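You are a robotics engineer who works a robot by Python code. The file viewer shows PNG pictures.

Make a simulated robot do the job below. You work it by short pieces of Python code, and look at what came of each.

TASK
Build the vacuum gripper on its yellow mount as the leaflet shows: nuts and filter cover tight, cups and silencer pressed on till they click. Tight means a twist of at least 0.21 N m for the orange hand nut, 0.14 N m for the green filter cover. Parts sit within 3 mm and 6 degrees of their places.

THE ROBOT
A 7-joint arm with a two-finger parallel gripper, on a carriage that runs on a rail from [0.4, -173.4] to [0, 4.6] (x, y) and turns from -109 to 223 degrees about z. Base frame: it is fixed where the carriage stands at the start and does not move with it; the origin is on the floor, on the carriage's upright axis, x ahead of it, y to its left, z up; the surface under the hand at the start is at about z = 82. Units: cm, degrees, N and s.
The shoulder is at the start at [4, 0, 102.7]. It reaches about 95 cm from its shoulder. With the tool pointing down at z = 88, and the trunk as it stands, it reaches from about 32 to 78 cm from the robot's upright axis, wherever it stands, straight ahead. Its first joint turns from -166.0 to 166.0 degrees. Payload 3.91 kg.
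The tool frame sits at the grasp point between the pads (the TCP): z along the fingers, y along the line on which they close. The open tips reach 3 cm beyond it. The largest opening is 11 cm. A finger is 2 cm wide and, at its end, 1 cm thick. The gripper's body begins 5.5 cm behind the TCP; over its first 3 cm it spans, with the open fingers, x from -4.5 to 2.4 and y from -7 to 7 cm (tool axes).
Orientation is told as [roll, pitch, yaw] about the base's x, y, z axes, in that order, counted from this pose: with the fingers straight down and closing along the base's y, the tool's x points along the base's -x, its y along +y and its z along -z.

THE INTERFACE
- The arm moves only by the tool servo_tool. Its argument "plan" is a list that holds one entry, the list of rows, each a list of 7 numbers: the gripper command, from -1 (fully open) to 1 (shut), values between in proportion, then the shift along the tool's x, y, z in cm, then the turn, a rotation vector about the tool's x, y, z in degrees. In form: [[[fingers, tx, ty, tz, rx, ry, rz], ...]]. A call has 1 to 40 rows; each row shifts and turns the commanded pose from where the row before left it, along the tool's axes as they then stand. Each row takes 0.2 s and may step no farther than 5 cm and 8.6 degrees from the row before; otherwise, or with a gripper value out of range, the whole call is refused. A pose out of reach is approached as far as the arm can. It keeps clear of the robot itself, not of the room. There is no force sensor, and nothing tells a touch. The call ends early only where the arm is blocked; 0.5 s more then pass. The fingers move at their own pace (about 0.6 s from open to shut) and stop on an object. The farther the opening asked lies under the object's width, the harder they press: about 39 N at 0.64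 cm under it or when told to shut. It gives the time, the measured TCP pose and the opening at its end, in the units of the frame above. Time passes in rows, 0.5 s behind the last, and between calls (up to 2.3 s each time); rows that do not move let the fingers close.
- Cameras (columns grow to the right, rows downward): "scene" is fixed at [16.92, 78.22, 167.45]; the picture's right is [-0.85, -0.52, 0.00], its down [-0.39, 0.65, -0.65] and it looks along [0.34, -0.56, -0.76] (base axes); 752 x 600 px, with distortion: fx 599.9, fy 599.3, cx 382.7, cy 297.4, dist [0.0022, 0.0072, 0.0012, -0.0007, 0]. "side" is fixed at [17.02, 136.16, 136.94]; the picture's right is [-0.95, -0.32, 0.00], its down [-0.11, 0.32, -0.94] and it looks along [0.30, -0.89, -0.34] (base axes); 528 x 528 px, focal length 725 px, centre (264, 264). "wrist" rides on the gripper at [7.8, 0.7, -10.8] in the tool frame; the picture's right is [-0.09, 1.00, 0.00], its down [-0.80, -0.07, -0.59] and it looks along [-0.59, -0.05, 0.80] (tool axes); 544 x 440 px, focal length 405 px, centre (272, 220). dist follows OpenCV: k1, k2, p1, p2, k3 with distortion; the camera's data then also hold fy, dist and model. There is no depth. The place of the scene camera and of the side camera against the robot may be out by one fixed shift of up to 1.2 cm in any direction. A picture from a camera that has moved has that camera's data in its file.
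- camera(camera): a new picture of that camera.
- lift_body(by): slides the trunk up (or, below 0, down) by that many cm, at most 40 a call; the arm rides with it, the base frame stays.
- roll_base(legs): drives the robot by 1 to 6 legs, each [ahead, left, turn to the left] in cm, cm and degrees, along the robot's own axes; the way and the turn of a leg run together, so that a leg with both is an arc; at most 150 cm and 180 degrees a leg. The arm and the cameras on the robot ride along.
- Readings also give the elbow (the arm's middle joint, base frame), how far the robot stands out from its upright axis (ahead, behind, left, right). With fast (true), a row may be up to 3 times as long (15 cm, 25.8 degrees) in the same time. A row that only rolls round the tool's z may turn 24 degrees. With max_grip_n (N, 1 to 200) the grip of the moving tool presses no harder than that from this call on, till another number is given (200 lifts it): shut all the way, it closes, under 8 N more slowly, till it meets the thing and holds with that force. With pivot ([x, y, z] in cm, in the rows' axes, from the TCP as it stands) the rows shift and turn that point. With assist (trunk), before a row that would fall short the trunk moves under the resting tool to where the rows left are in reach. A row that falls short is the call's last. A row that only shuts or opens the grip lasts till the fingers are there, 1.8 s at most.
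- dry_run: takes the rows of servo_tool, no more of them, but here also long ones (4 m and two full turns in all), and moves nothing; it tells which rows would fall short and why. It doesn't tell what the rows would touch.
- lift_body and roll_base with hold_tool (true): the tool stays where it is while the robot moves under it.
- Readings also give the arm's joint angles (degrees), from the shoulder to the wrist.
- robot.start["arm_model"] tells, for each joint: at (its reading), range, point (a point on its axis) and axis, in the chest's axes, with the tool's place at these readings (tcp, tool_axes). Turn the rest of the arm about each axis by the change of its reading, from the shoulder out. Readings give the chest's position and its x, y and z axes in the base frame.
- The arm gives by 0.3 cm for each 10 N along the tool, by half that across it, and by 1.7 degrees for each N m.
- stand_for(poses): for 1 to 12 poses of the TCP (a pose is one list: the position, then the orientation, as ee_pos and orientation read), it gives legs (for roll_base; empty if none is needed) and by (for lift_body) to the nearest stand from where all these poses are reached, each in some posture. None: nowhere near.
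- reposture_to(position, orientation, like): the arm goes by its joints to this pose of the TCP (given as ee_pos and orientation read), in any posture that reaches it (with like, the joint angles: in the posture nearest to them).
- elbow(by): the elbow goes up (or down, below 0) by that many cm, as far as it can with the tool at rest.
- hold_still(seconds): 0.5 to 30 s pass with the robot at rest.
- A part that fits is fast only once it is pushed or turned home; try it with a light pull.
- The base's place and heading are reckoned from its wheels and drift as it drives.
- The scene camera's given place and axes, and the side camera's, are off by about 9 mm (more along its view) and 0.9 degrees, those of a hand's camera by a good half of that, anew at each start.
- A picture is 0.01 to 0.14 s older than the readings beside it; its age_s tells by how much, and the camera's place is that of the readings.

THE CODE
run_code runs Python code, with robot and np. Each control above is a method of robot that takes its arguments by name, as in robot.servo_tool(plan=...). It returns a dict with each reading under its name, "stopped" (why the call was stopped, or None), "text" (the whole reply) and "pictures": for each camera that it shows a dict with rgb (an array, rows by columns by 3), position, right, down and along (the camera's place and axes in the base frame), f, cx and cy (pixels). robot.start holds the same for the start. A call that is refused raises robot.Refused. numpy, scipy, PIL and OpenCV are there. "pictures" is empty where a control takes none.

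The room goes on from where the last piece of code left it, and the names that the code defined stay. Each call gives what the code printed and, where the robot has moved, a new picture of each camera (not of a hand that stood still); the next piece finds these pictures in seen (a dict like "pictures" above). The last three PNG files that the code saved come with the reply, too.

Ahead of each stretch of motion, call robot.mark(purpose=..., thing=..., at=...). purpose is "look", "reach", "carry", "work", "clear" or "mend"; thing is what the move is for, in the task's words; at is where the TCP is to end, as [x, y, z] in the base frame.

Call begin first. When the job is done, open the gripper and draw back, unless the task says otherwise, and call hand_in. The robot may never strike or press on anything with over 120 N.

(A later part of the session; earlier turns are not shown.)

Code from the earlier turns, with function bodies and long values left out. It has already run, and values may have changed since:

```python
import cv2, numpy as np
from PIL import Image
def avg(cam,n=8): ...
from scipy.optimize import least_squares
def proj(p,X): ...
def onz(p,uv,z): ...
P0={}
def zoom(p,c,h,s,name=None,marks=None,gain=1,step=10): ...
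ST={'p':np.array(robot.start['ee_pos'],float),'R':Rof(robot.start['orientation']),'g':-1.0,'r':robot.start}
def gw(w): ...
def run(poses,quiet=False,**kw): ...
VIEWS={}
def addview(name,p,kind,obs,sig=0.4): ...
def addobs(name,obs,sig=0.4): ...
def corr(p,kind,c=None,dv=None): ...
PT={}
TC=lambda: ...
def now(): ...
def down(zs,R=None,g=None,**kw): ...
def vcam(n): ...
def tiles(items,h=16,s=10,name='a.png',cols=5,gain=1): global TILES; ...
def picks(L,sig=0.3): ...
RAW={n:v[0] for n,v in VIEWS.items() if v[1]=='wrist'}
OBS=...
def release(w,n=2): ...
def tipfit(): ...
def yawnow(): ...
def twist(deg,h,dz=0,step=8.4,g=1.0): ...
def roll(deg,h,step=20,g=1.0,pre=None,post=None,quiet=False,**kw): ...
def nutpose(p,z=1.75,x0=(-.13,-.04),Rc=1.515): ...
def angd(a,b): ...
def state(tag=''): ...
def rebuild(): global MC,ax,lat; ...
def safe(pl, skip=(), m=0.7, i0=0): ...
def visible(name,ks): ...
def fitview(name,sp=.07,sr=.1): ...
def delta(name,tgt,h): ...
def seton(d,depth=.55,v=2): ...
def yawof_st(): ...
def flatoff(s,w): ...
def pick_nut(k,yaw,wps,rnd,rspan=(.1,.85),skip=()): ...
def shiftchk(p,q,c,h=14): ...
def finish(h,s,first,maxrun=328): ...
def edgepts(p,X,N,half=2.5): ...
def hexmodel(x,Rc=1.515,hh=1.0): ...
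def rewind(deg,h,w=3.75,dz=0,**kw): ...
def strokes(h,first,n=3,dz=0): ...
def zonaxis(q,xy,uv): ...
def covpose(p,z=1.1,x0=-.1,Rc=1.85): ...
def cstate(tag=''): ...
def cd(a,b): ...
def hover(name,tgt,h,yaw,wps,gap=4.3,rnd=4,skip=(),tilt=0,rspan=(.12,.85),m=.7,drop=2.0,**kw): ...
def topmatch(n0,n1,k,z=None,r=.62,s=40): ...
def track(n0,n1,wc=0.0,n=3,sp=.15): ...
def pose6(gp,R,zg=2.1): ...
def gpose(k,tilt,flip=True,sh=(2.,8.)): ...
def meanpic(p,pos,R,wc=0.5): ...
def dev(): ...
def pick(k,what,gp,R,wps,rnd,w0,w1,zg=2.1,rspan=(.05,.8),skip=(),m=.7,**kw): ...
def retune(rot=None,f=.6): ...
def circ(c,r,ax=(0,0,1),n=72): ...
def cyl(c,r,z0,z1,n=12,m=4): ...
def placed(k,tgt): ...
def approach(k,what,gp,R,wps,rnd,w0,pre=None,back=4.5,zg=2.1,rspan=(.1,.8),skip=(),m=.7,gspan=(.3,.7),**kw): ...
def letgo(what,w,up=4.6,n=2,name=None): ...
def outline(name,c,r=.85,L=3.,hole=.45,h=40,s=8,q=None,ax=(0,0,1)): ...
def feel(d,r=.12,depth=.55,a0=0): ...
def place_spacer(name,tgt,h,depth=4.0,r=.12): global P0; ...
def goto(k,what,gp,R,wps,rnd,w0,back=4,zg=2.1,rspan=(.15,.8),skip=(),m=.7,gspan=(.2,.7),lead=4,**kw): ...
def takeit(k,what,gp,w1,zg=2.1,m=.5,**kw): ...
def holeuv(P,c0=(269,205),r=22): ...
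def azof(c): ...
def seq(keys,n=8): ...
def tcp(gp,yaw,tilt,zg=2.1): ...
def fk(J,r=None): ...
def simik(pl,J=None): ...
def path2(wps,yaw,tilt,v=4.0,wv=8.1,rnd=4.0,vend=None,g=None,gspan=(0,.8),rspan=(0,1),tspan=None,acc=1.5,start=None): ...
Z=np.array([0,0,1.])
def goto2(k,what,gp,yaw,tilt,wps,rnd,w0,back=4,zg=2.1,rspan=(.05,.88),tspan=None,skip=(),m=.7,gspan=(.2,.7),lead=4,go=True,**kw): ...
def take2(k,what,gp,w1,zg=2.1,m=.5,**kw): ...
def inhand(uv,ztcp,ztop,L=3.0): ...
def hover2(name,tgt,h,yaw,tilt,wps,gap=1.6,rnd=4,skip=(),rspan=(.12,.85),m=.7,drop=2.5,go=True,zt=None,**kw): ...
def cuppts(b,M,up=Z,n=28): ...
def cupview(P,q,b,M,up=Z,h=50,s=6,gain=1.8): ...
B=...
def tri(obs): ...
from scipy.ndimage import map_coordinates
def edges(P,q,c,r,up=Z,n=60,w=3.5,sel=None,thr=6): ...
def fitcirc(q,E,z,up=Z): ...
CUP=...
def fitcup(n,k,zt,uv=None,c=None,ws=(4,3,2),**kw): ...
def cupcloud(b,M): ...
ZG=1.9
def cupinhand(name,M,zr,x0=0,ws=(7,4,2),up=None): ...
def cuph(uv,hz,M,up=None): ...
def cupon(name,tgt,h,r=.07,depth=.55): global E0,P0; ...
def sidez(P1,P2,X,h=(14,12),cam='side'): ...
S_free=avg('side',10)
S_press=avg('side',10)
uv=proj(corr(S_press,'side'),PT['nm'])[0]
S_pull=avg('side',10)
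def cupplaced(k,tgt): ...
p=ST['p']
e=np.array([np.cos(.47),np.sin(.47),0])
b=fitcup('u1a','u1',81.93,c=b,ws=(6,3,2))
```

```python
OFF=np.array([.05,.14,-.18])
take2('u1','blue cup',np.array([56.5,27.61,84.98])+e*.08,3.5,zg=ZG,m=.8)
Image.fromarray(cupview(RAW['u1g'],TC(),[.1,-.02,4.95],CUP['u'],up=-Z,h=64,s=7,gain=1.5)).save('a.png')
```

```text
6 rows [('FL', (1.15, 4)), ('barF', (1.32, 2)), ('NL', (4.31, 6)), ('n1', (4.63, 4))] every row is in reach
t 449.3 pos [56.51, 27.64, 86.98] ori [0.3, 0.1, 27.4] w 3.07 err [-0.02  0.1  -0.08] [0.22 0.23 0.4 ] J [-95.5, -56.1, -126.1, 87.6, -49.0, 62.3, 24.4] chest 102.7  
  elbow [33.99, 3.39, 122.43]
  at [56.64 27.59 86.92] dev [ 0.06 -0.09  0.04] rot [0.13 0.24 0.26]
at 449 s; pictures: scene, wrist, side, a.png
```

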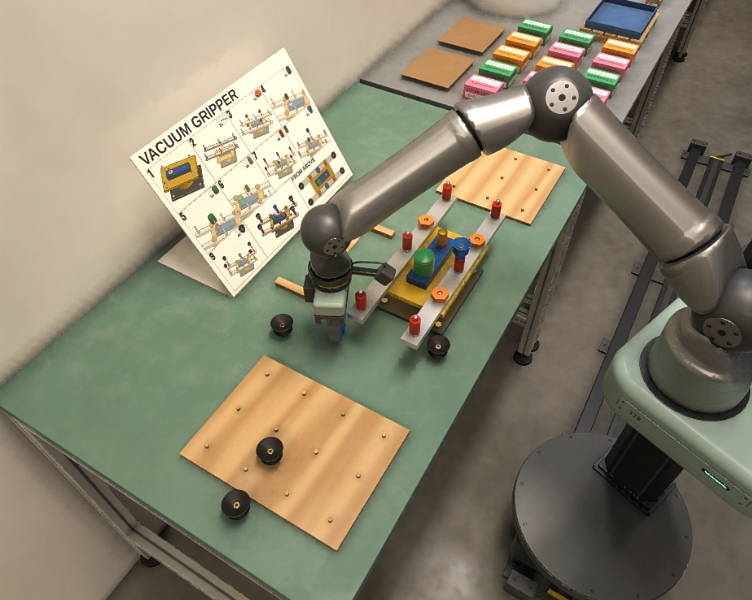

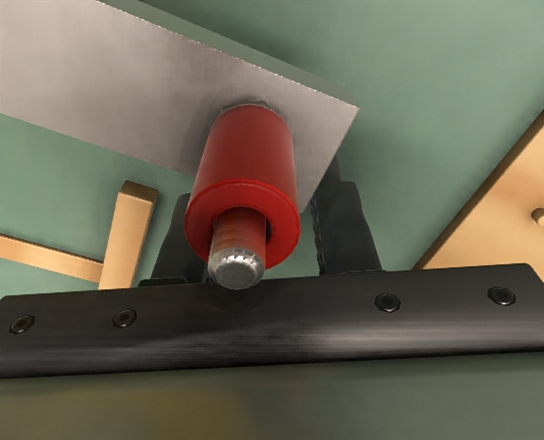

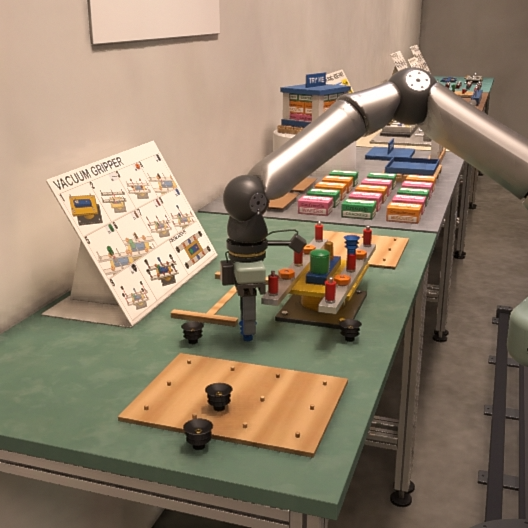

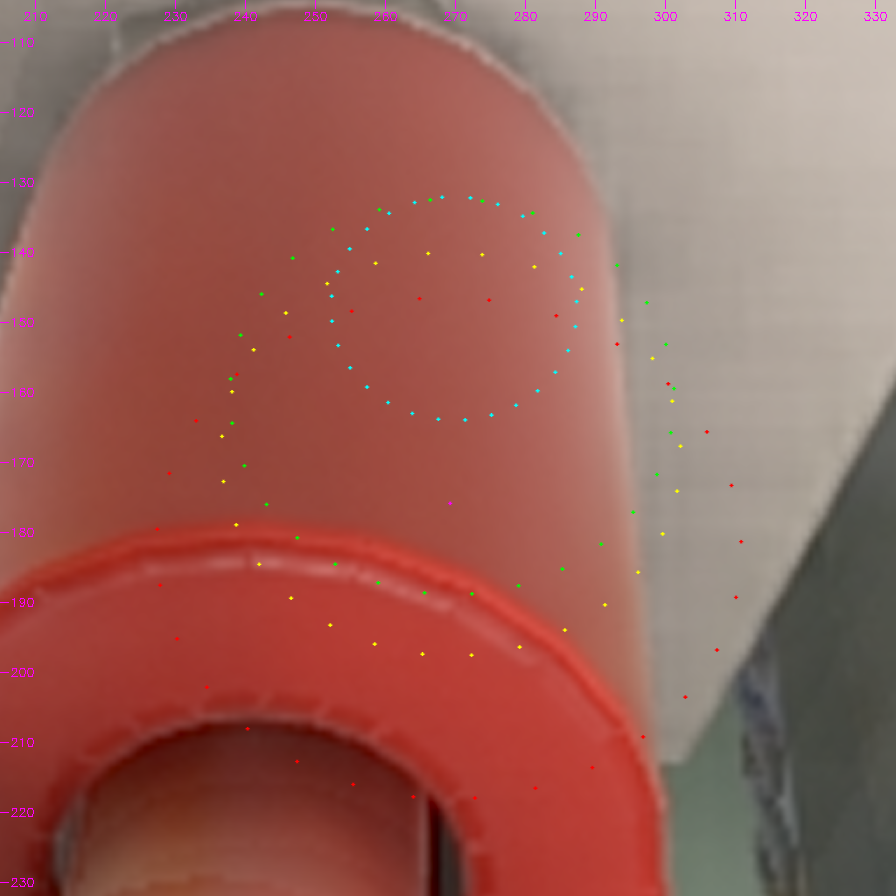

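```python
HZ=5.02; h=np.array([.1,-.02,HZ]); p=ST['p']; OFF=np.array([.05,.1,-.1]); robot.mark(purpose='carry',thing='blue cup',at=[52.7,9.6,98.5])
hover2('U1h','fm',h,10,0,[p+Z*1.5,p+e*1.0+Z*6,p+e*1.0+Z*15.5,[54,15,104.3]],rnd=[1,3,6,6],skip=['u1'],gap=3.4,drop=1.2,rspan=(.4,.9),m=1.0)
LM=['sA','sB','sC','sD','fm','fl','nl','nr','fr']
tiles(visible('U1h',LM)+[('U1h','hex',(269.2,176))],h=16,s=10,cols=4)
```

```text
15 rows [('FL', (1.19, 4)), ('barF', (1.38, 2)), ('n1', (5.06, 4)), ('NL', (5.37, 6))] every row is in reach
lowest point of the part on the way [[57.0, 28.0, 89.0], [56.0, 24.0, 98.0], [54.0, 14.0, 99.0], [53.0, 10.0, 99.0], [53.0, 10.0, 98.0]]
t 452.7 pos [52.57, 9.75, 102.7] ori [0.0, 0.0, 10.0] w 3.07 err [-0.11  0.21 -0.28] [0. 0. 0.] J [-66.3, -36.2, -115.7, 95.8, -34.4, 70.4, 19.0] chest 102.67  
  elbow [21.19, -5.25, 132.55]
  at [ 52.68   9.73 102.76] dev [-0.05  0.09 -0.12] rot [0.02 0.1  0.01]
at 453 s; pictures: scene, wrist, side, a.png
```

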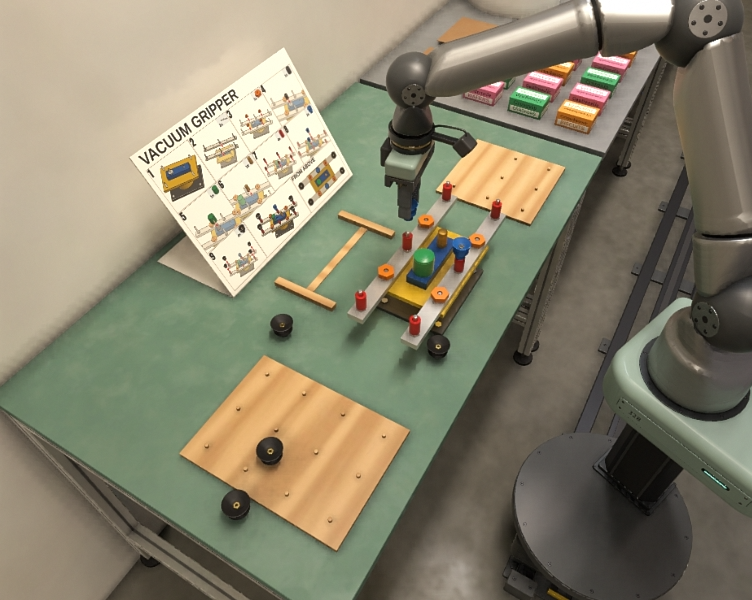

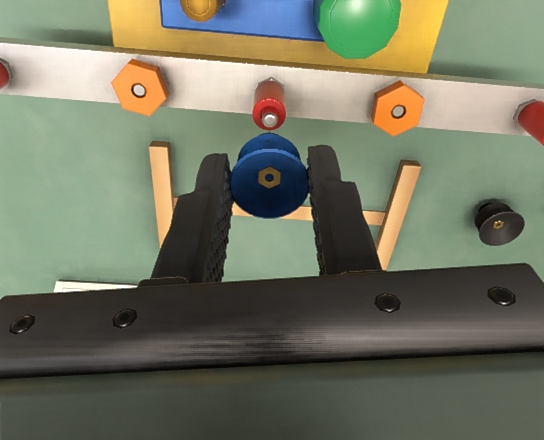

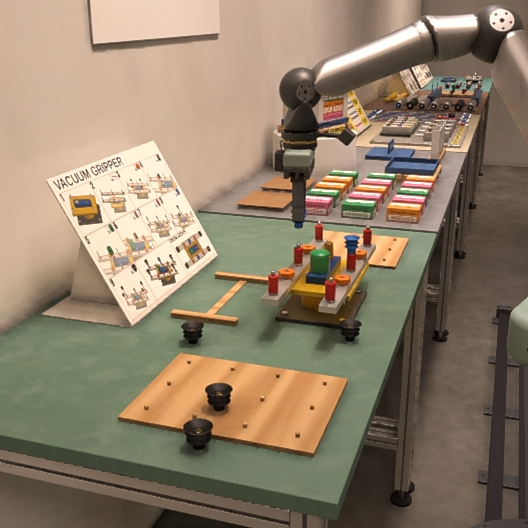

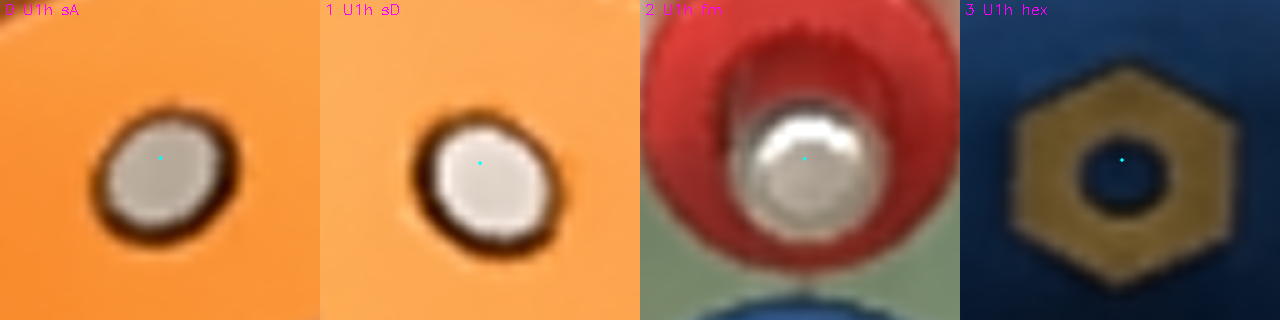

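```python
picks([(164,173),(491,182),(806,177)]); h=cuph((269.3,177.7),HZ,CUP['u']); print(h)
def presspull(name,what,tgt,over=.85,pull=.24,X=None):
    """from the unloaded, entered state: press home, then pull lightly; the side camera measures the hand"""
    global S_free,S_press,S_pull,SEAT
    z0=ST['p'][2]; X=(ST['p']-ST['R'][:,2]*9) if X is None else X; S_free=avg('side',10); zs=P0[2]-.85
    robot.mark(purpose='work',thing=what,at=[float(P0[0]),float(P0[1]),float(zs)])
    down(list(np.linspace(z0,zs-over,5)[1:])+[zs-over]); dev(); RAW[name+'p']=avg('wrist',4); S_press=avg('side',10)
    dz,x=sidez(S_free,S_press,X); SEAT=z0+dz; print('hand sank',dz,x,'seat',round(SEAT-P0[2],2),'press about',round((SEAT-zs+over)*33),'N')
    assert -.9<dz<-.05
    down([SEAT-.3,SEAT+.05,SEAT+pull,SEAT+pull]); dev(); RAW[name+'q']=avg('wrist',4); S_pull=avg('side',10)
    rise,x=sidez(S_press,S_pull,X); print('hand rose',rise,x,'HOLDS' if rise<.08 else 'FREE')
    Image.fromarray(np.hstack([zoom(RAW[name+n],(270,160),(55,65),4) for n in('1','p','q')])).save('b.png')
    uv=proj(corr(S_press,'side'),PT[tgt])[0]; Image.fromarray(np.hstack([zoom(P,uv-[0,12],(22,36),9,gain=1.5) for P in(S_free,S_press,S_pull)])).save('a.png')
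    return rise<.08
f=cupon('U1h','fm',h,r=.05)
if f[2]<-.38: print(presspull('U1h','blue cup','fm'))
```

```text
[-0.02 -0.03  5.02]
dv [-0.09 -0.01  0.01 -0.05  0.02 -0.05] res {'sA': [-0.1, 0.1], 'sD': [-0.2, -0.1], 'fm': [0.4, -0.0]}
delta [ 0.01 -0.05 -3.34]
true-cmd [-0.07  0.12 -0.16]
t 455.4 pos [52.61, 9.71, 99.01] ori [0.1, 0.3, 10.0] w 3.07 err [-0.08  0.22 -0.08] [ 0.05  0.31 -0.  ] J [-67.5, -38.8, -117.7, 98.2, -37.0, 66.7, 20.8] chest 102.67  
  at [52.65  9.63 99.21] dev [-0.08  0.03  0.22] rot [0.04 0.44 0.01]
  match {'sA': 0.97, 'sD': 0.98, 'fm': 0.32} dv [-0.   -0.   -0.09  0.02  0.01 -0.05] res {'sA': [-0.0, 0.1], 'sD': [0.0, -0.1]}
  true [52.65  9.62 99.12] true-cmd [-0.09  0.03  0.13]
foot - tip [ 0.   -0.   -0.36]
at 455 s; pictures: scene, wrist, side
```

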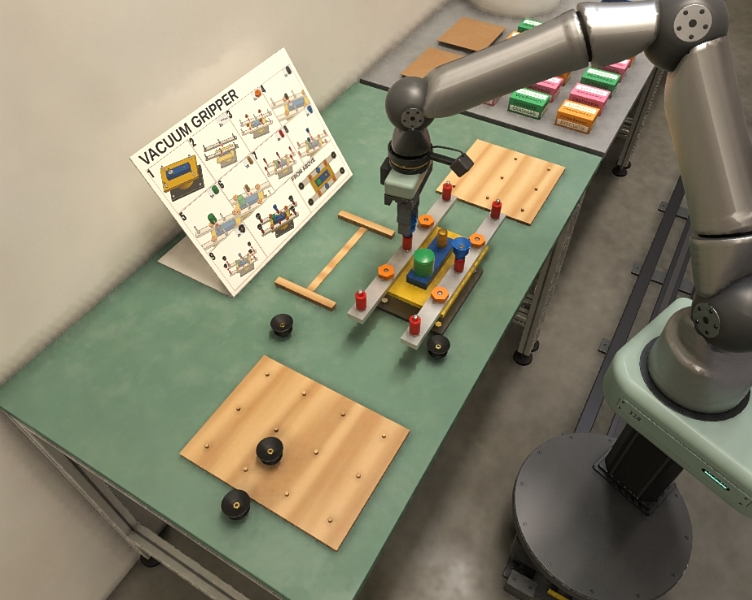

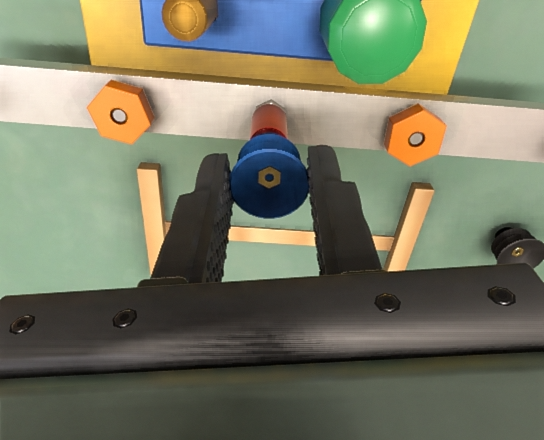

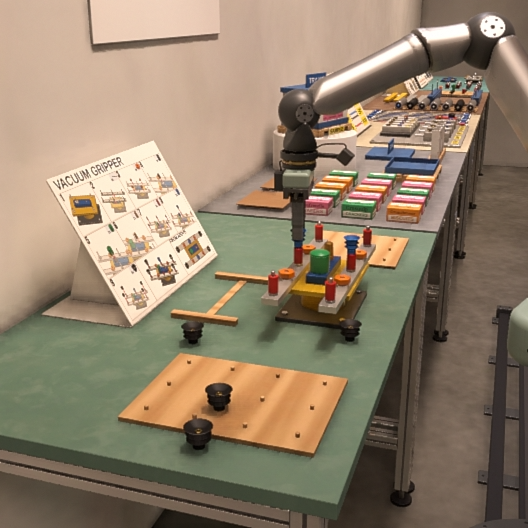

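```python
Image.fromarray(np.hstack([zoom(RAW[n],(270,150),(40,58),6) for n in('U2h1','U1h','U1h1')])).save('b.png')
P=avg('side',10); uv=proj(corr(P,'side'),PT['fm'])[0]; Image.fromarray(zoom(P,uv-[0,8],(22,30),12,gain=1.5)).save('a.png')
```

```text
at 455 s; pictures: b.png, a.png
```

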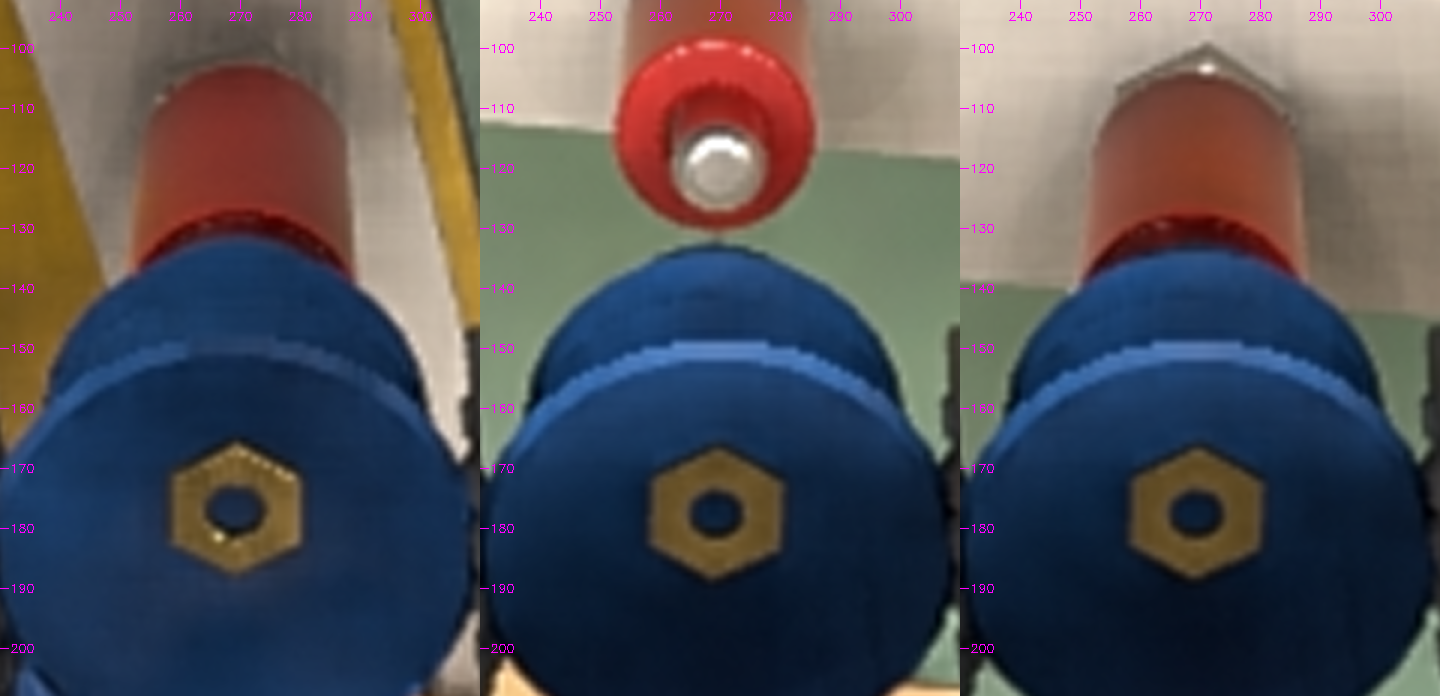

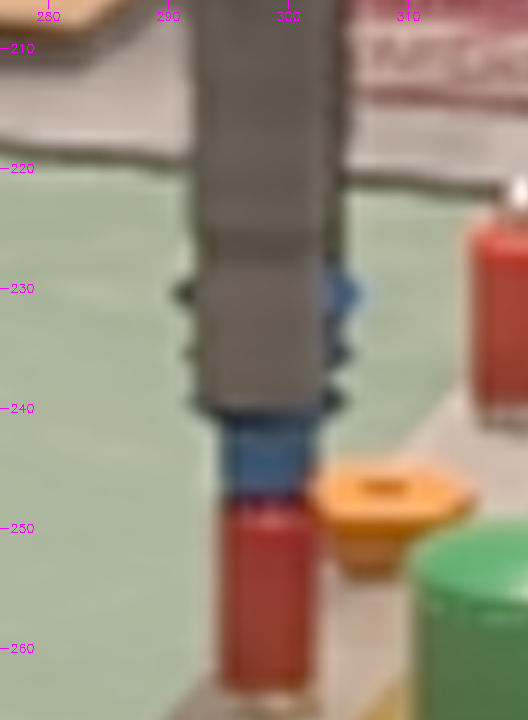

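```python
print(presspull('U1h','blue cup','fm',over=.8,pull=.28))
```

```text
t 456.5 pos [52.58, 9.58, 98.7] ori [0.0, 0.2, 9.9] w 3.07 err [-0.11  0.09  0.71] [-0.03  0.2  -0.1 ] J [-67.5, -39.1, -117.9, 98.7, -37.4, 65.9, 21.2] chest 102.7  
  at [52.55  9.73 98.74] dev [-0.18  0.14  0.85] rot [ 0.15  0.24 -0.04]
hand sank -0.377 [0.78 2.01 0.99] seat -0.93 press about 24 N
t 457.4 pos [52.59, 9.58, 98.7] ori [0.1, 0.3, 10.1] w 3.07 err [-0.1   0.09 -0.29] [0.05 0.31 0.1 ] J [-67.5, -39.0, -117.8, 98.6, -37.3, 66.2, 21.2] chest 102.62  
  at [52.57  9.61 98.78] dev [-0.17  0.02 -0.11] rot [ 0.16  0.43 -0.11]
hand rose -0.001 [-0.26  0.    1.  ] HOLDS
True
at 457 s; pictures: scene, wrist, side, b.png, a.png
```

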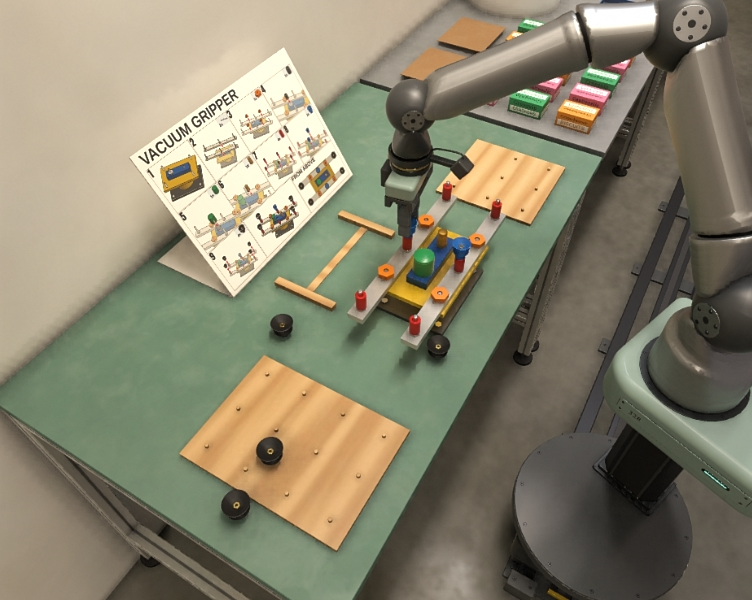

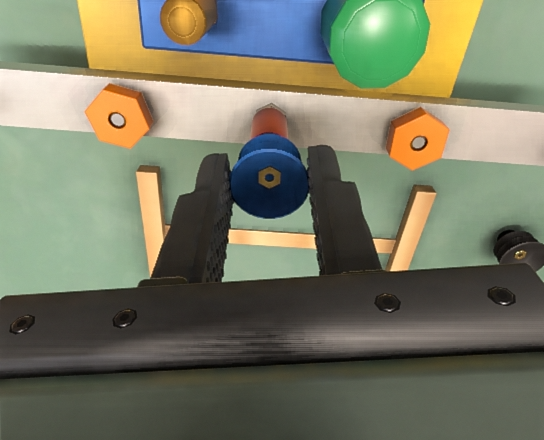

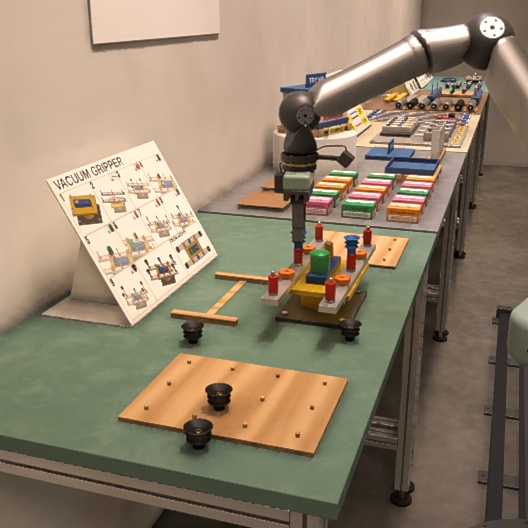

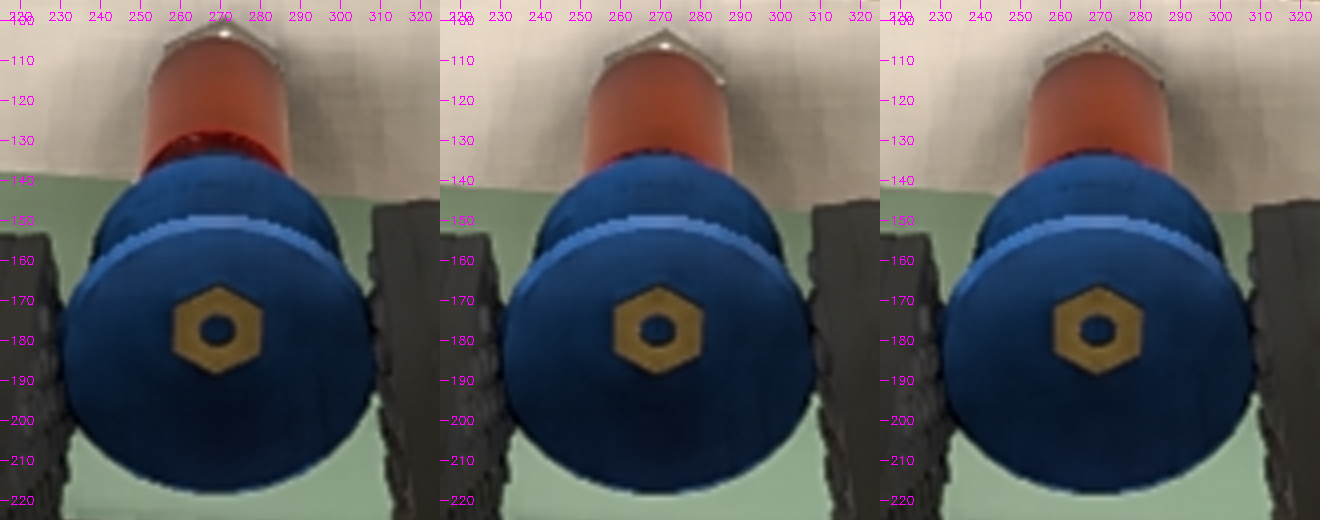

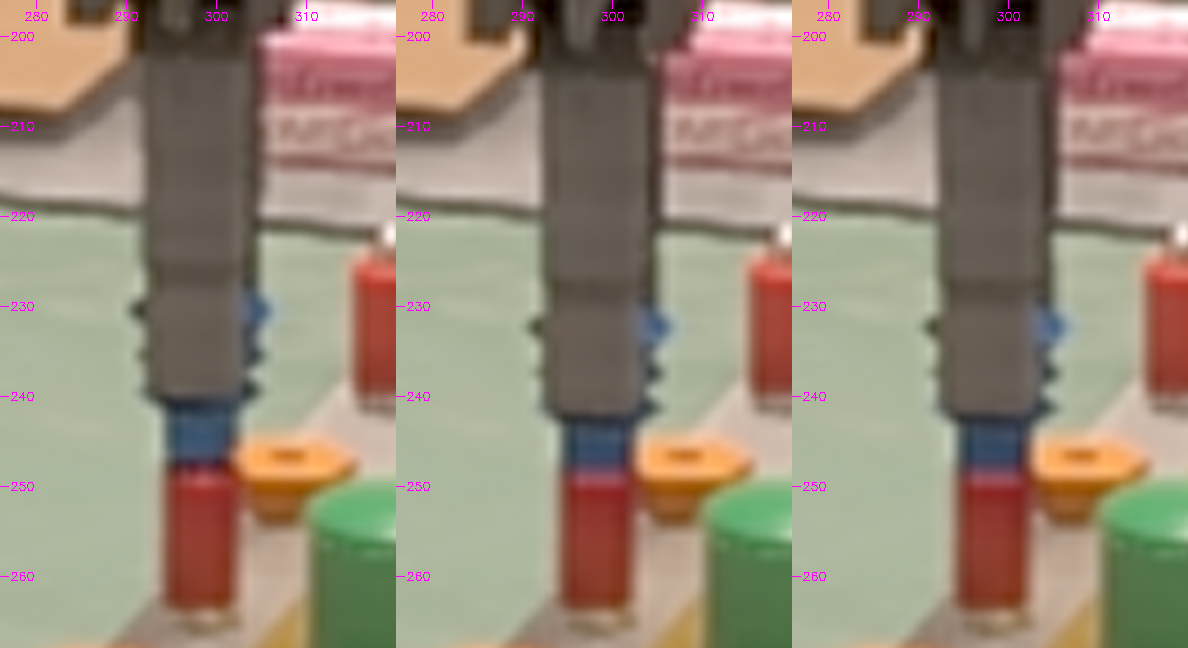

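```python
def springback(what,w):
    X=ST['p']-ST['R'][:,2]*9; robot.mark(purpose='clear',thing=what,at=[float(v) for v in ST['p']+Z*3.5]); run(release(w,1)); P=avg('side',10)
    s,x=sidez(S_pull,P,X,h=(10,8)); print('sprang back',s,x,'pull was about',round(s*33),'N'); return s
springback('blue cup',5.6); dev()
```

```text
t 458.1 pos [52.78, 9.64, 98.74] ori [0.1, 0.3, 10.1] w 5.68 err [ 0.09  0.15 -0.25] [0.05 0.31 0.1 ] J [-67.7, -39.2, -117.9, 98.1, -37.4, 66.5, 21.1] chest 102.64  
sprang back 0.139 [-1.64 -0.75  0.99] pull was about 5 N
  at [52.9   9.65 98.94] dev [0.17 0.06 0.04] rot [ 0.07  0.34 -0.02]
at 458 s; pictures: scene, wrist, side
```

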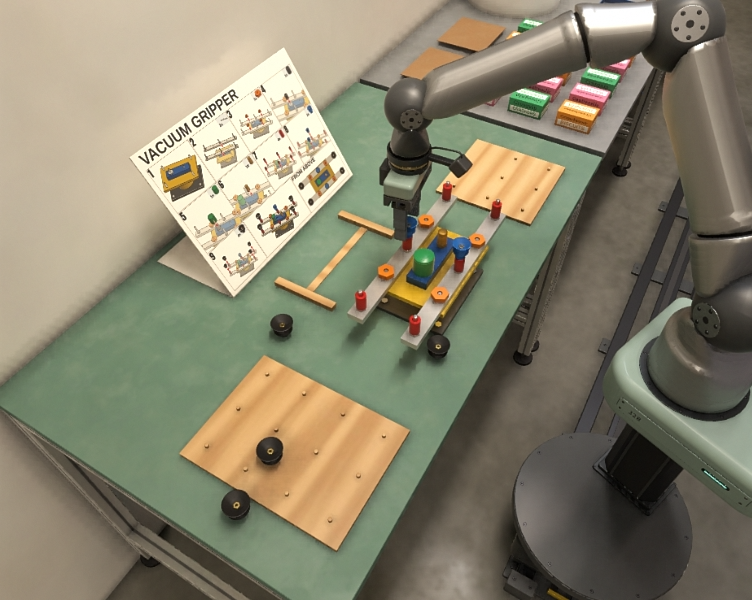

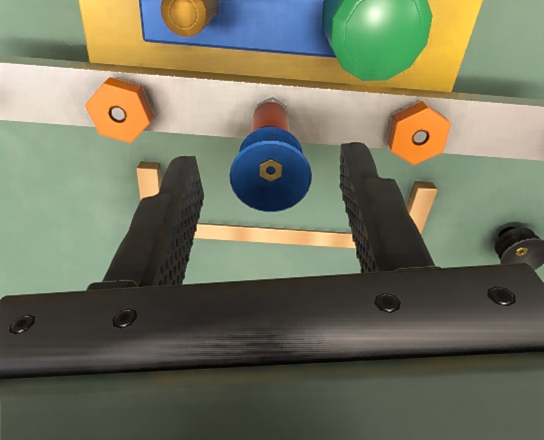

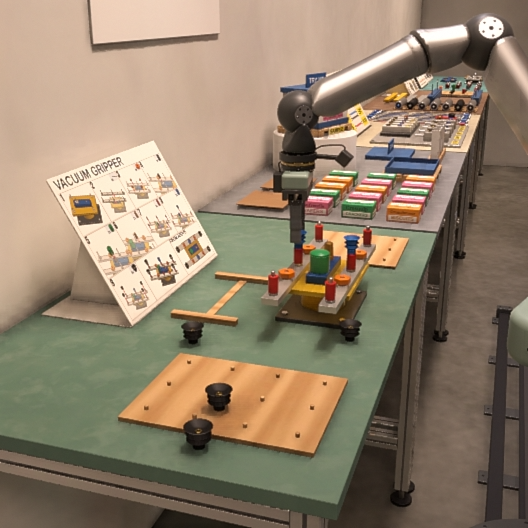

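```python
a,b_=track('U1h1','U1z'); 
addview('U1q',meanpic(RAW['U1hq'],ST['p'],ST['R'],0.0),'wrist',{})
for k in('sA','sD'):
    e_,q_=topmatch('U1h1','U1q',k); addobs('U1q',{k:proj(vcam('U1q'),onz(vcam('U1h1'),VIEWS['U1h1'][2][k][0],PT[k][2])+e_)[0]},.4)
fitview('U1q',sp=.15,sr=.12)
def hexuv(P,c0,r=16):
    x0,y0=int(c0[0])-r,int(c0[1])-r; w=P['f32'][y0:y0+2*r,x0:x0+2*r]; s=w[...,0]+w[...,1]-2*w[...,2]; lo,hi=np.percentile(s,[15,85]); m=(s>(lo+hi)/2).astype(np.uint8)
    cs,_=cv2.findContours(cv2.resize(cv2.GaussianBlur(s,(0,0),.6),None,fx=8,fy=8,interpolation=cv2.INTER_CUBIC).__gt__((lo+hi)/2).astype(np.uint8),cv2.RETR_EXTERNAL,cv2.CHAIN_APPROX_NONE)
    M=cv2.moments(max(cs,key=cv2.contourArea)); return np.array([x0+(M['m10']/M['m00']+.5)/8,y0+(M['m01']/M['m00']+.5)/8])
for n,P,c0 in(('U1q',RAW['U1hq'],(269,177)),('U1z',RAW['U1z'],(270,170))):
    uv=hexuv(P,c0); print(n,uv,onz(vcam(n),uv,93.6+2.4))
cupplaced('u1','fm'); OFF=np.array([.05,.12,-.1])
p=ST['p']; b=np.array(B['k1']); ST['g']=gw(5.6)
pl=goto2('k1','black cup',b+Z*3.05,18,0,[p+Z*4.5,p+[5,8,4]],[2.5,5],5.7,zg=ZG,rspan=(.2,.8),back=3.5,lead=4,go=False,m=.6)
```

```text
match {'sA': 0.99, 'sD': 0.99} dv [-0.04 -0.08 -0.09  0.01  0.02 -0.07] res {'sA': [-0.1, 0.1], 'sD': [0.0, -0.1]}
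  true [52.86  9.56 98.84] true-cmd [ 0.12 -0.03 -0.05]
dv [ 0.03 -0.03 -0.05 -0.01 -0.   -0.  ] res {'sA': [-0.0, -0.0], 'sD': [0.0, 0.0]}
U1q [269.49 177.72] [52.68  9.57 96.  ]
U1z [270.82 170.34] [52.66  9.58 96.  ]
12 rows [('Cfm', (1.24, 0)), ('k1', (2.62, 0)), ('cover', (3.25, 0)), ('FM', (3.51, 0))] every row is in reach
at 458 s; pictures: scene, wrist, side
```

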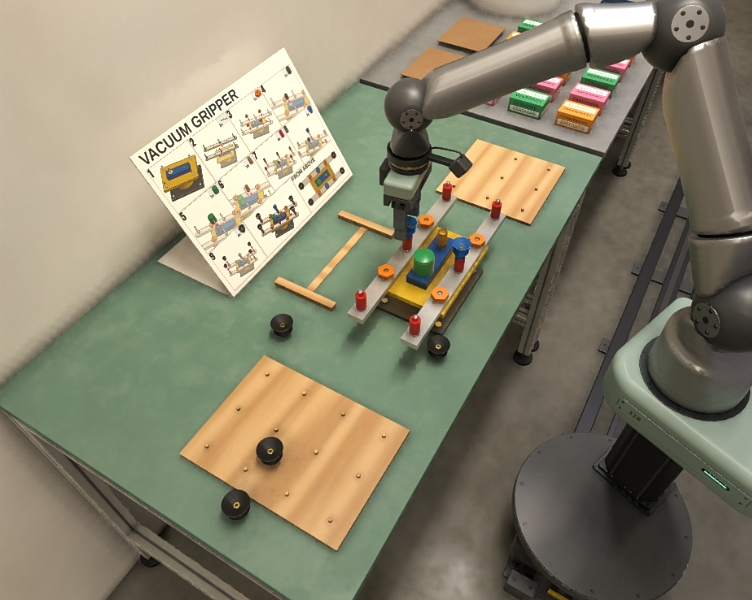

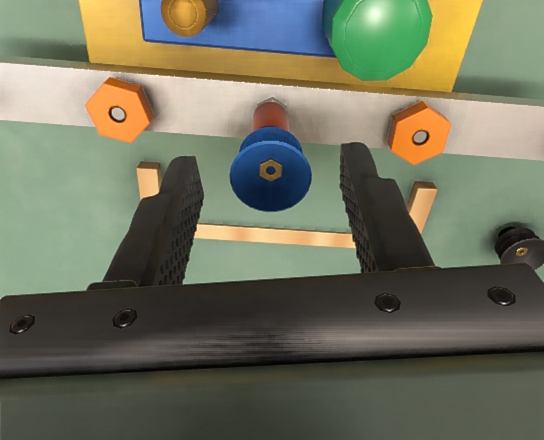

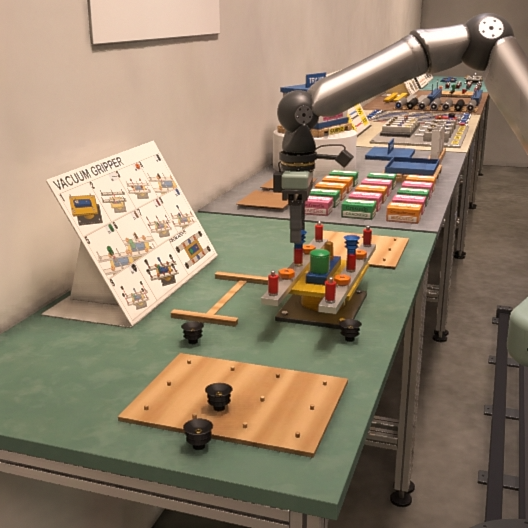

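```python
goto2('k1','black cup',b+Z*3.05,18,0,[p+Z*4.5,p+[5,8,4]],[2.2,5],5.7,zg=ZG,rspan=(.2,.8),back=3.5,lead=4,m=.6)
b2=fitcup('k1a','k1',81.93,c=b,ws=(7,4,2))
im=cupview(RAW['k1a'],vcam('k1a'),b2,CUP['k'],h=64,s=5)
if np.linalg.norm(b2-b)<.45:
    take2('k1','black cup',b2+Z*3.05,4.3,zg=ZG); uv=hexuv(RAW['k1g'],(269,177),20); HZ=.5*(ST['r']['ee_pos'][2]+now()[0][2])-81.93; h=cuph(uv,HZ,CUP['k']); print(uv,h)
    im=np.hstack([im,cupview(RAW['k1g'],TC(),h,CUP['k'],up=-Z,h=64,s=5)])
Image.fromarray(im).save('a.png')
```

```text
12 rows [('Cfm', (1.25, 0)), ('k1', (2.62, 0)), ('cover', (3.26, 0)), ('FM', (3.52, 0))] every row is in reach
t 460.9 pos [64.91, 31.92, 90.42] ori [0.1, 0.2, 18.4] w 5.68 err [-0.21  0.24 -0.06] [0.03 0.22 0.4 ] J [-107.7, -64.4, -127.8, 57.9, -47.0, 76.3, 23.5] chest 102.6  
  elbow [36.7, 10.28, 116.91]
  at [65.04 31.79 90.39] dev [-0.13 -0.02  0.01] rot [0.11 0.2  0.29]
k1 k1a [65.31 31.68  1.98] 0.01 56
6 rows [('FL', (3.9, 6)), ('barF', (8.28, 6)), ('n1', (10.53, 6)), ('leaf', (10.77, 1))] every row is in reach
t 463.2 pos [65.21, 31.76, 87.0] ori [0.1, 0.2, 18.4] w 3.84 err [-0.06  0.16  0.02] [0.03 0.22 0.4 ] J [-107.7, -67.1, -128.6, 58.4, -48.5, 73.5, 23.9] chest 102.6  
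  elbow [37.28, 10.08, 115.02]
  at [65.25 31.9  86.89] dev [-0.08  0.18  0.01] rot [0.   0.34 0.36]
[269.32 177.75] [-0.01 -0.03  5.01]
at 463 s; pictures: scene, wrist, side, a.png
```

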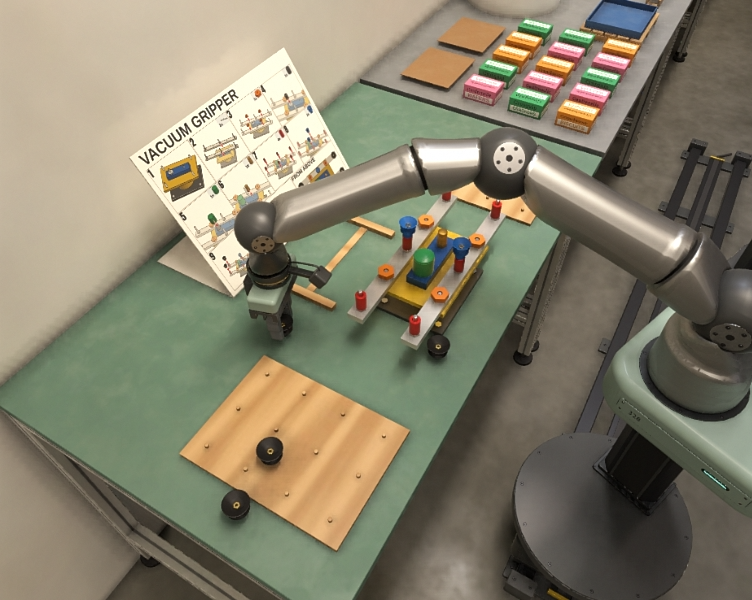

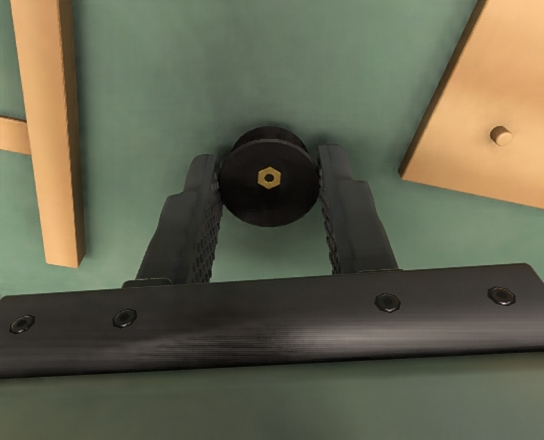

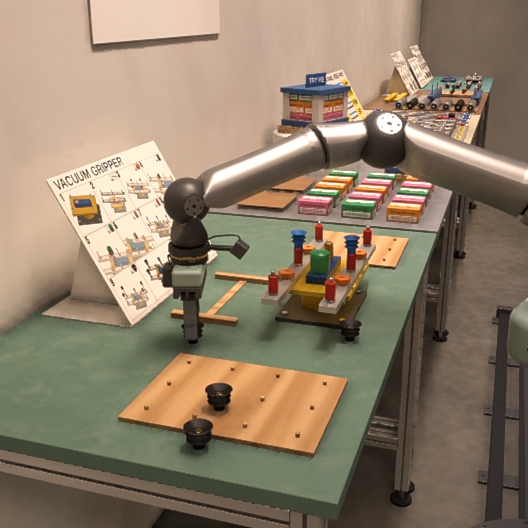

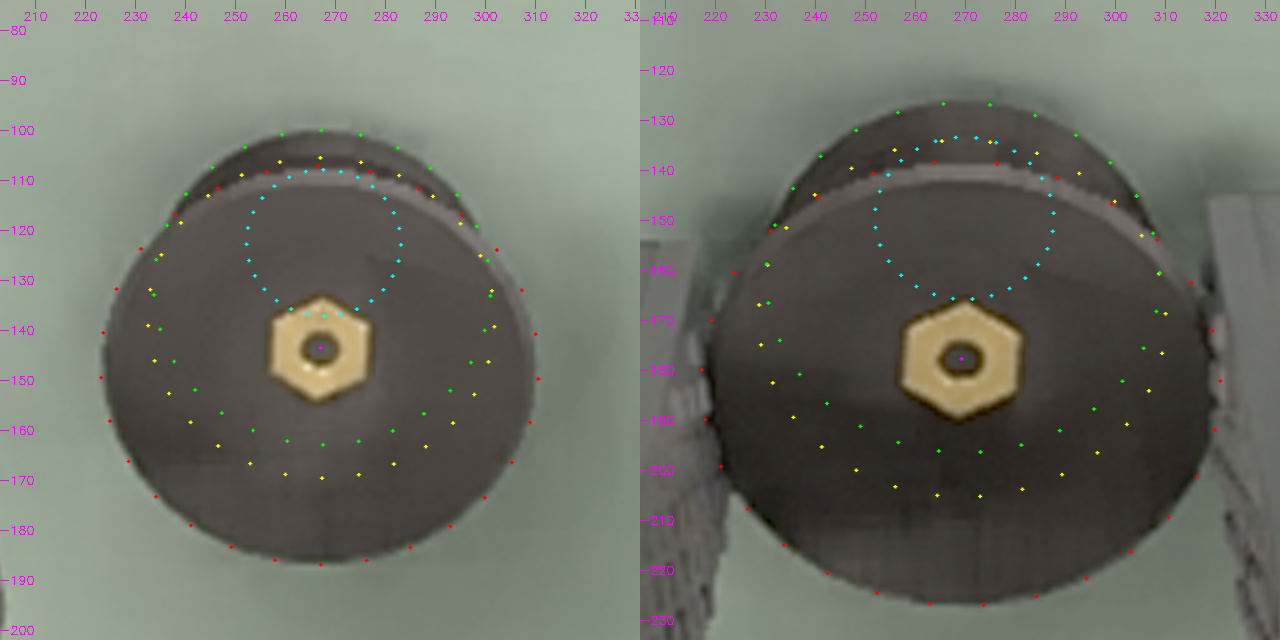

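```python
p=ST['p']; robot.mark(purpose='carry',thing='black cup',at=[52.7,-6.4,98.6])
hover2('K1h','fr',h,4,0,[p+[-.5,-1,12],[59,12,104.5],[53.8,-3,105]],rnd=[7,9,3],skip=['k1'],gap=3.9,drop=1.0,rspan=(.2,.85),m=1.0)
LM=['sA','sB','sC','sD','fl','nl','nr','fr']
print(hexuv(RAW['K1h'],(269,177),20)); tiles(visible('K1h',LM),h=16,s=10,cols=4)
```

```text
19 rows [('FL', (5.11, 6)), ('Cfm', (5.35, 0)), ('FR', (6.01, 0)), ('FM', (7.75, 0))] every row is in reach
lowest point of the part on the way [[65.0, 31.0, 90.0], [62.0, 23.0, 96.0], [59.0, 12.0, 99.0], [55.0, 1.0, 100.0], [53.0, -6.0, 99.0], [53.0, -7.0, 99.0]]
t 467.4 pos [52.65, -6.29, 103.3] ori [0.0, 0.1, 4.2] w 3.84 err [ 0.02  0.23 -0.19] [-0.01  0.1   0.2 ] J [-52.6, -38.1, -118.2, 90.5, -34.7, 72.9, 6.4] chest 102.74  
  elbow [17.69, -10.6, 131.64]
  at [ 52.83  -6.23 103.37] dev [ 0.15  0.16 -0.01] rot [0.04 0.27 0.13]
[269.32 177.94]
at 467 s; pictures: scene, wrist, side, a.png
```

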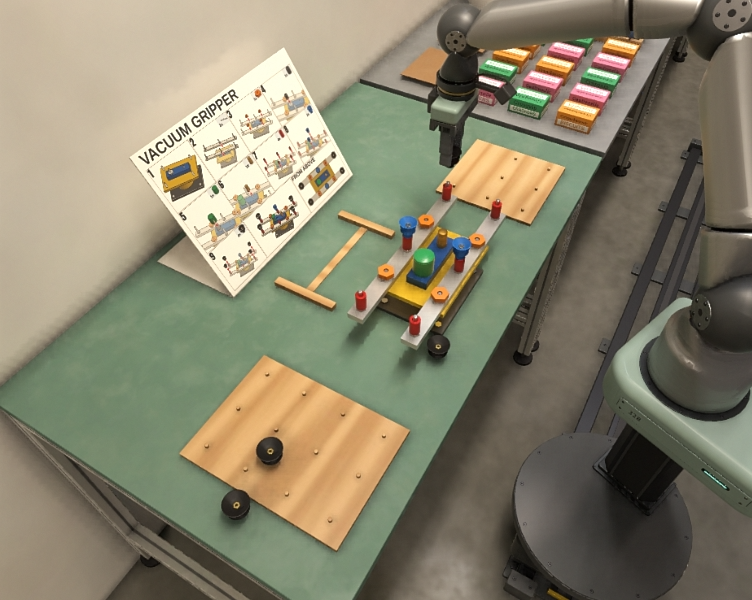

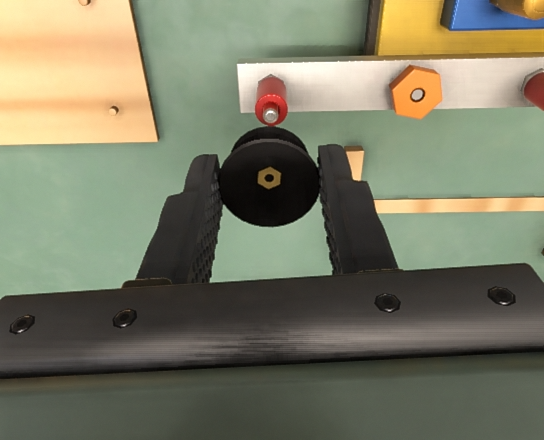

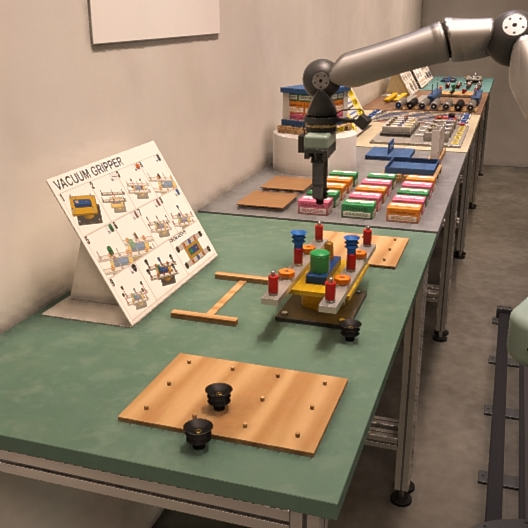

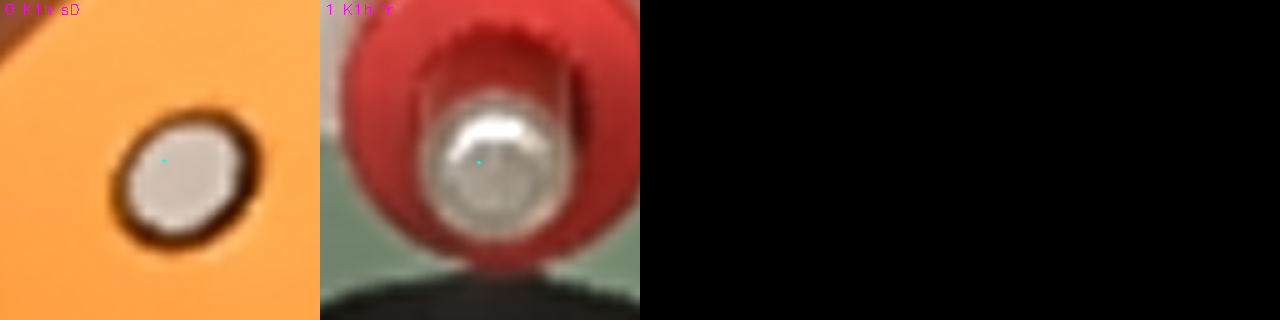

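```python
picks([(183,177),(495,172)]); h=cuph((269.32,177.9),HZ,CUP['k'])
f=cupon('K1h','fr',h,r=.05)
if f[2]<-.33: print(presspull('K1h','black cup','fr',over=.85,pull=.3))
else: Image.fromarray(np.hstack([zoom(RAW[n],(270,150),(55,65),6) for n in('K1h','K1h1')])).save('b.png')
```

```text
dv [-0.02 -0.07 -0.06 -0.07  0.04  0.06] res {'sD': [-0.1, -0.3], 'fr': [0.1, 0.2]}
delta [-0.05 -0.   -3.83]
true-cmd [ 0.09  0.13 -0.17]
t 470.0 pos [52.73, -6.32, 99.23] ori [0.0, 0.1, 4.2] w 3.84 err [0.14 0.2  0.12] [-0.01  0.1   0.2 ] J [-53.2, -40.6, -119.9, 93.5, -37.3, 68.5, 8.3] chest 102.75  
  at [52.78 -6.35 99.36] dev [0.14 0.05 0.36] rot [0.07 0.27 0.08]
  match {'sD': 0.97, 'fr': 0.19} dv [-0.01 -0.07 -0.03 -0.02  0.01 -0.  ] res {'sD': [-0.0, -0.0]}
  true [52.76 -6.43 99.33] true-cmd [ 0.13 -0.03  0.32]
foot - tip [ 0.06 -0.03 -0.16]
at 470 s; pictures: scene, wrist, side, b.png
```

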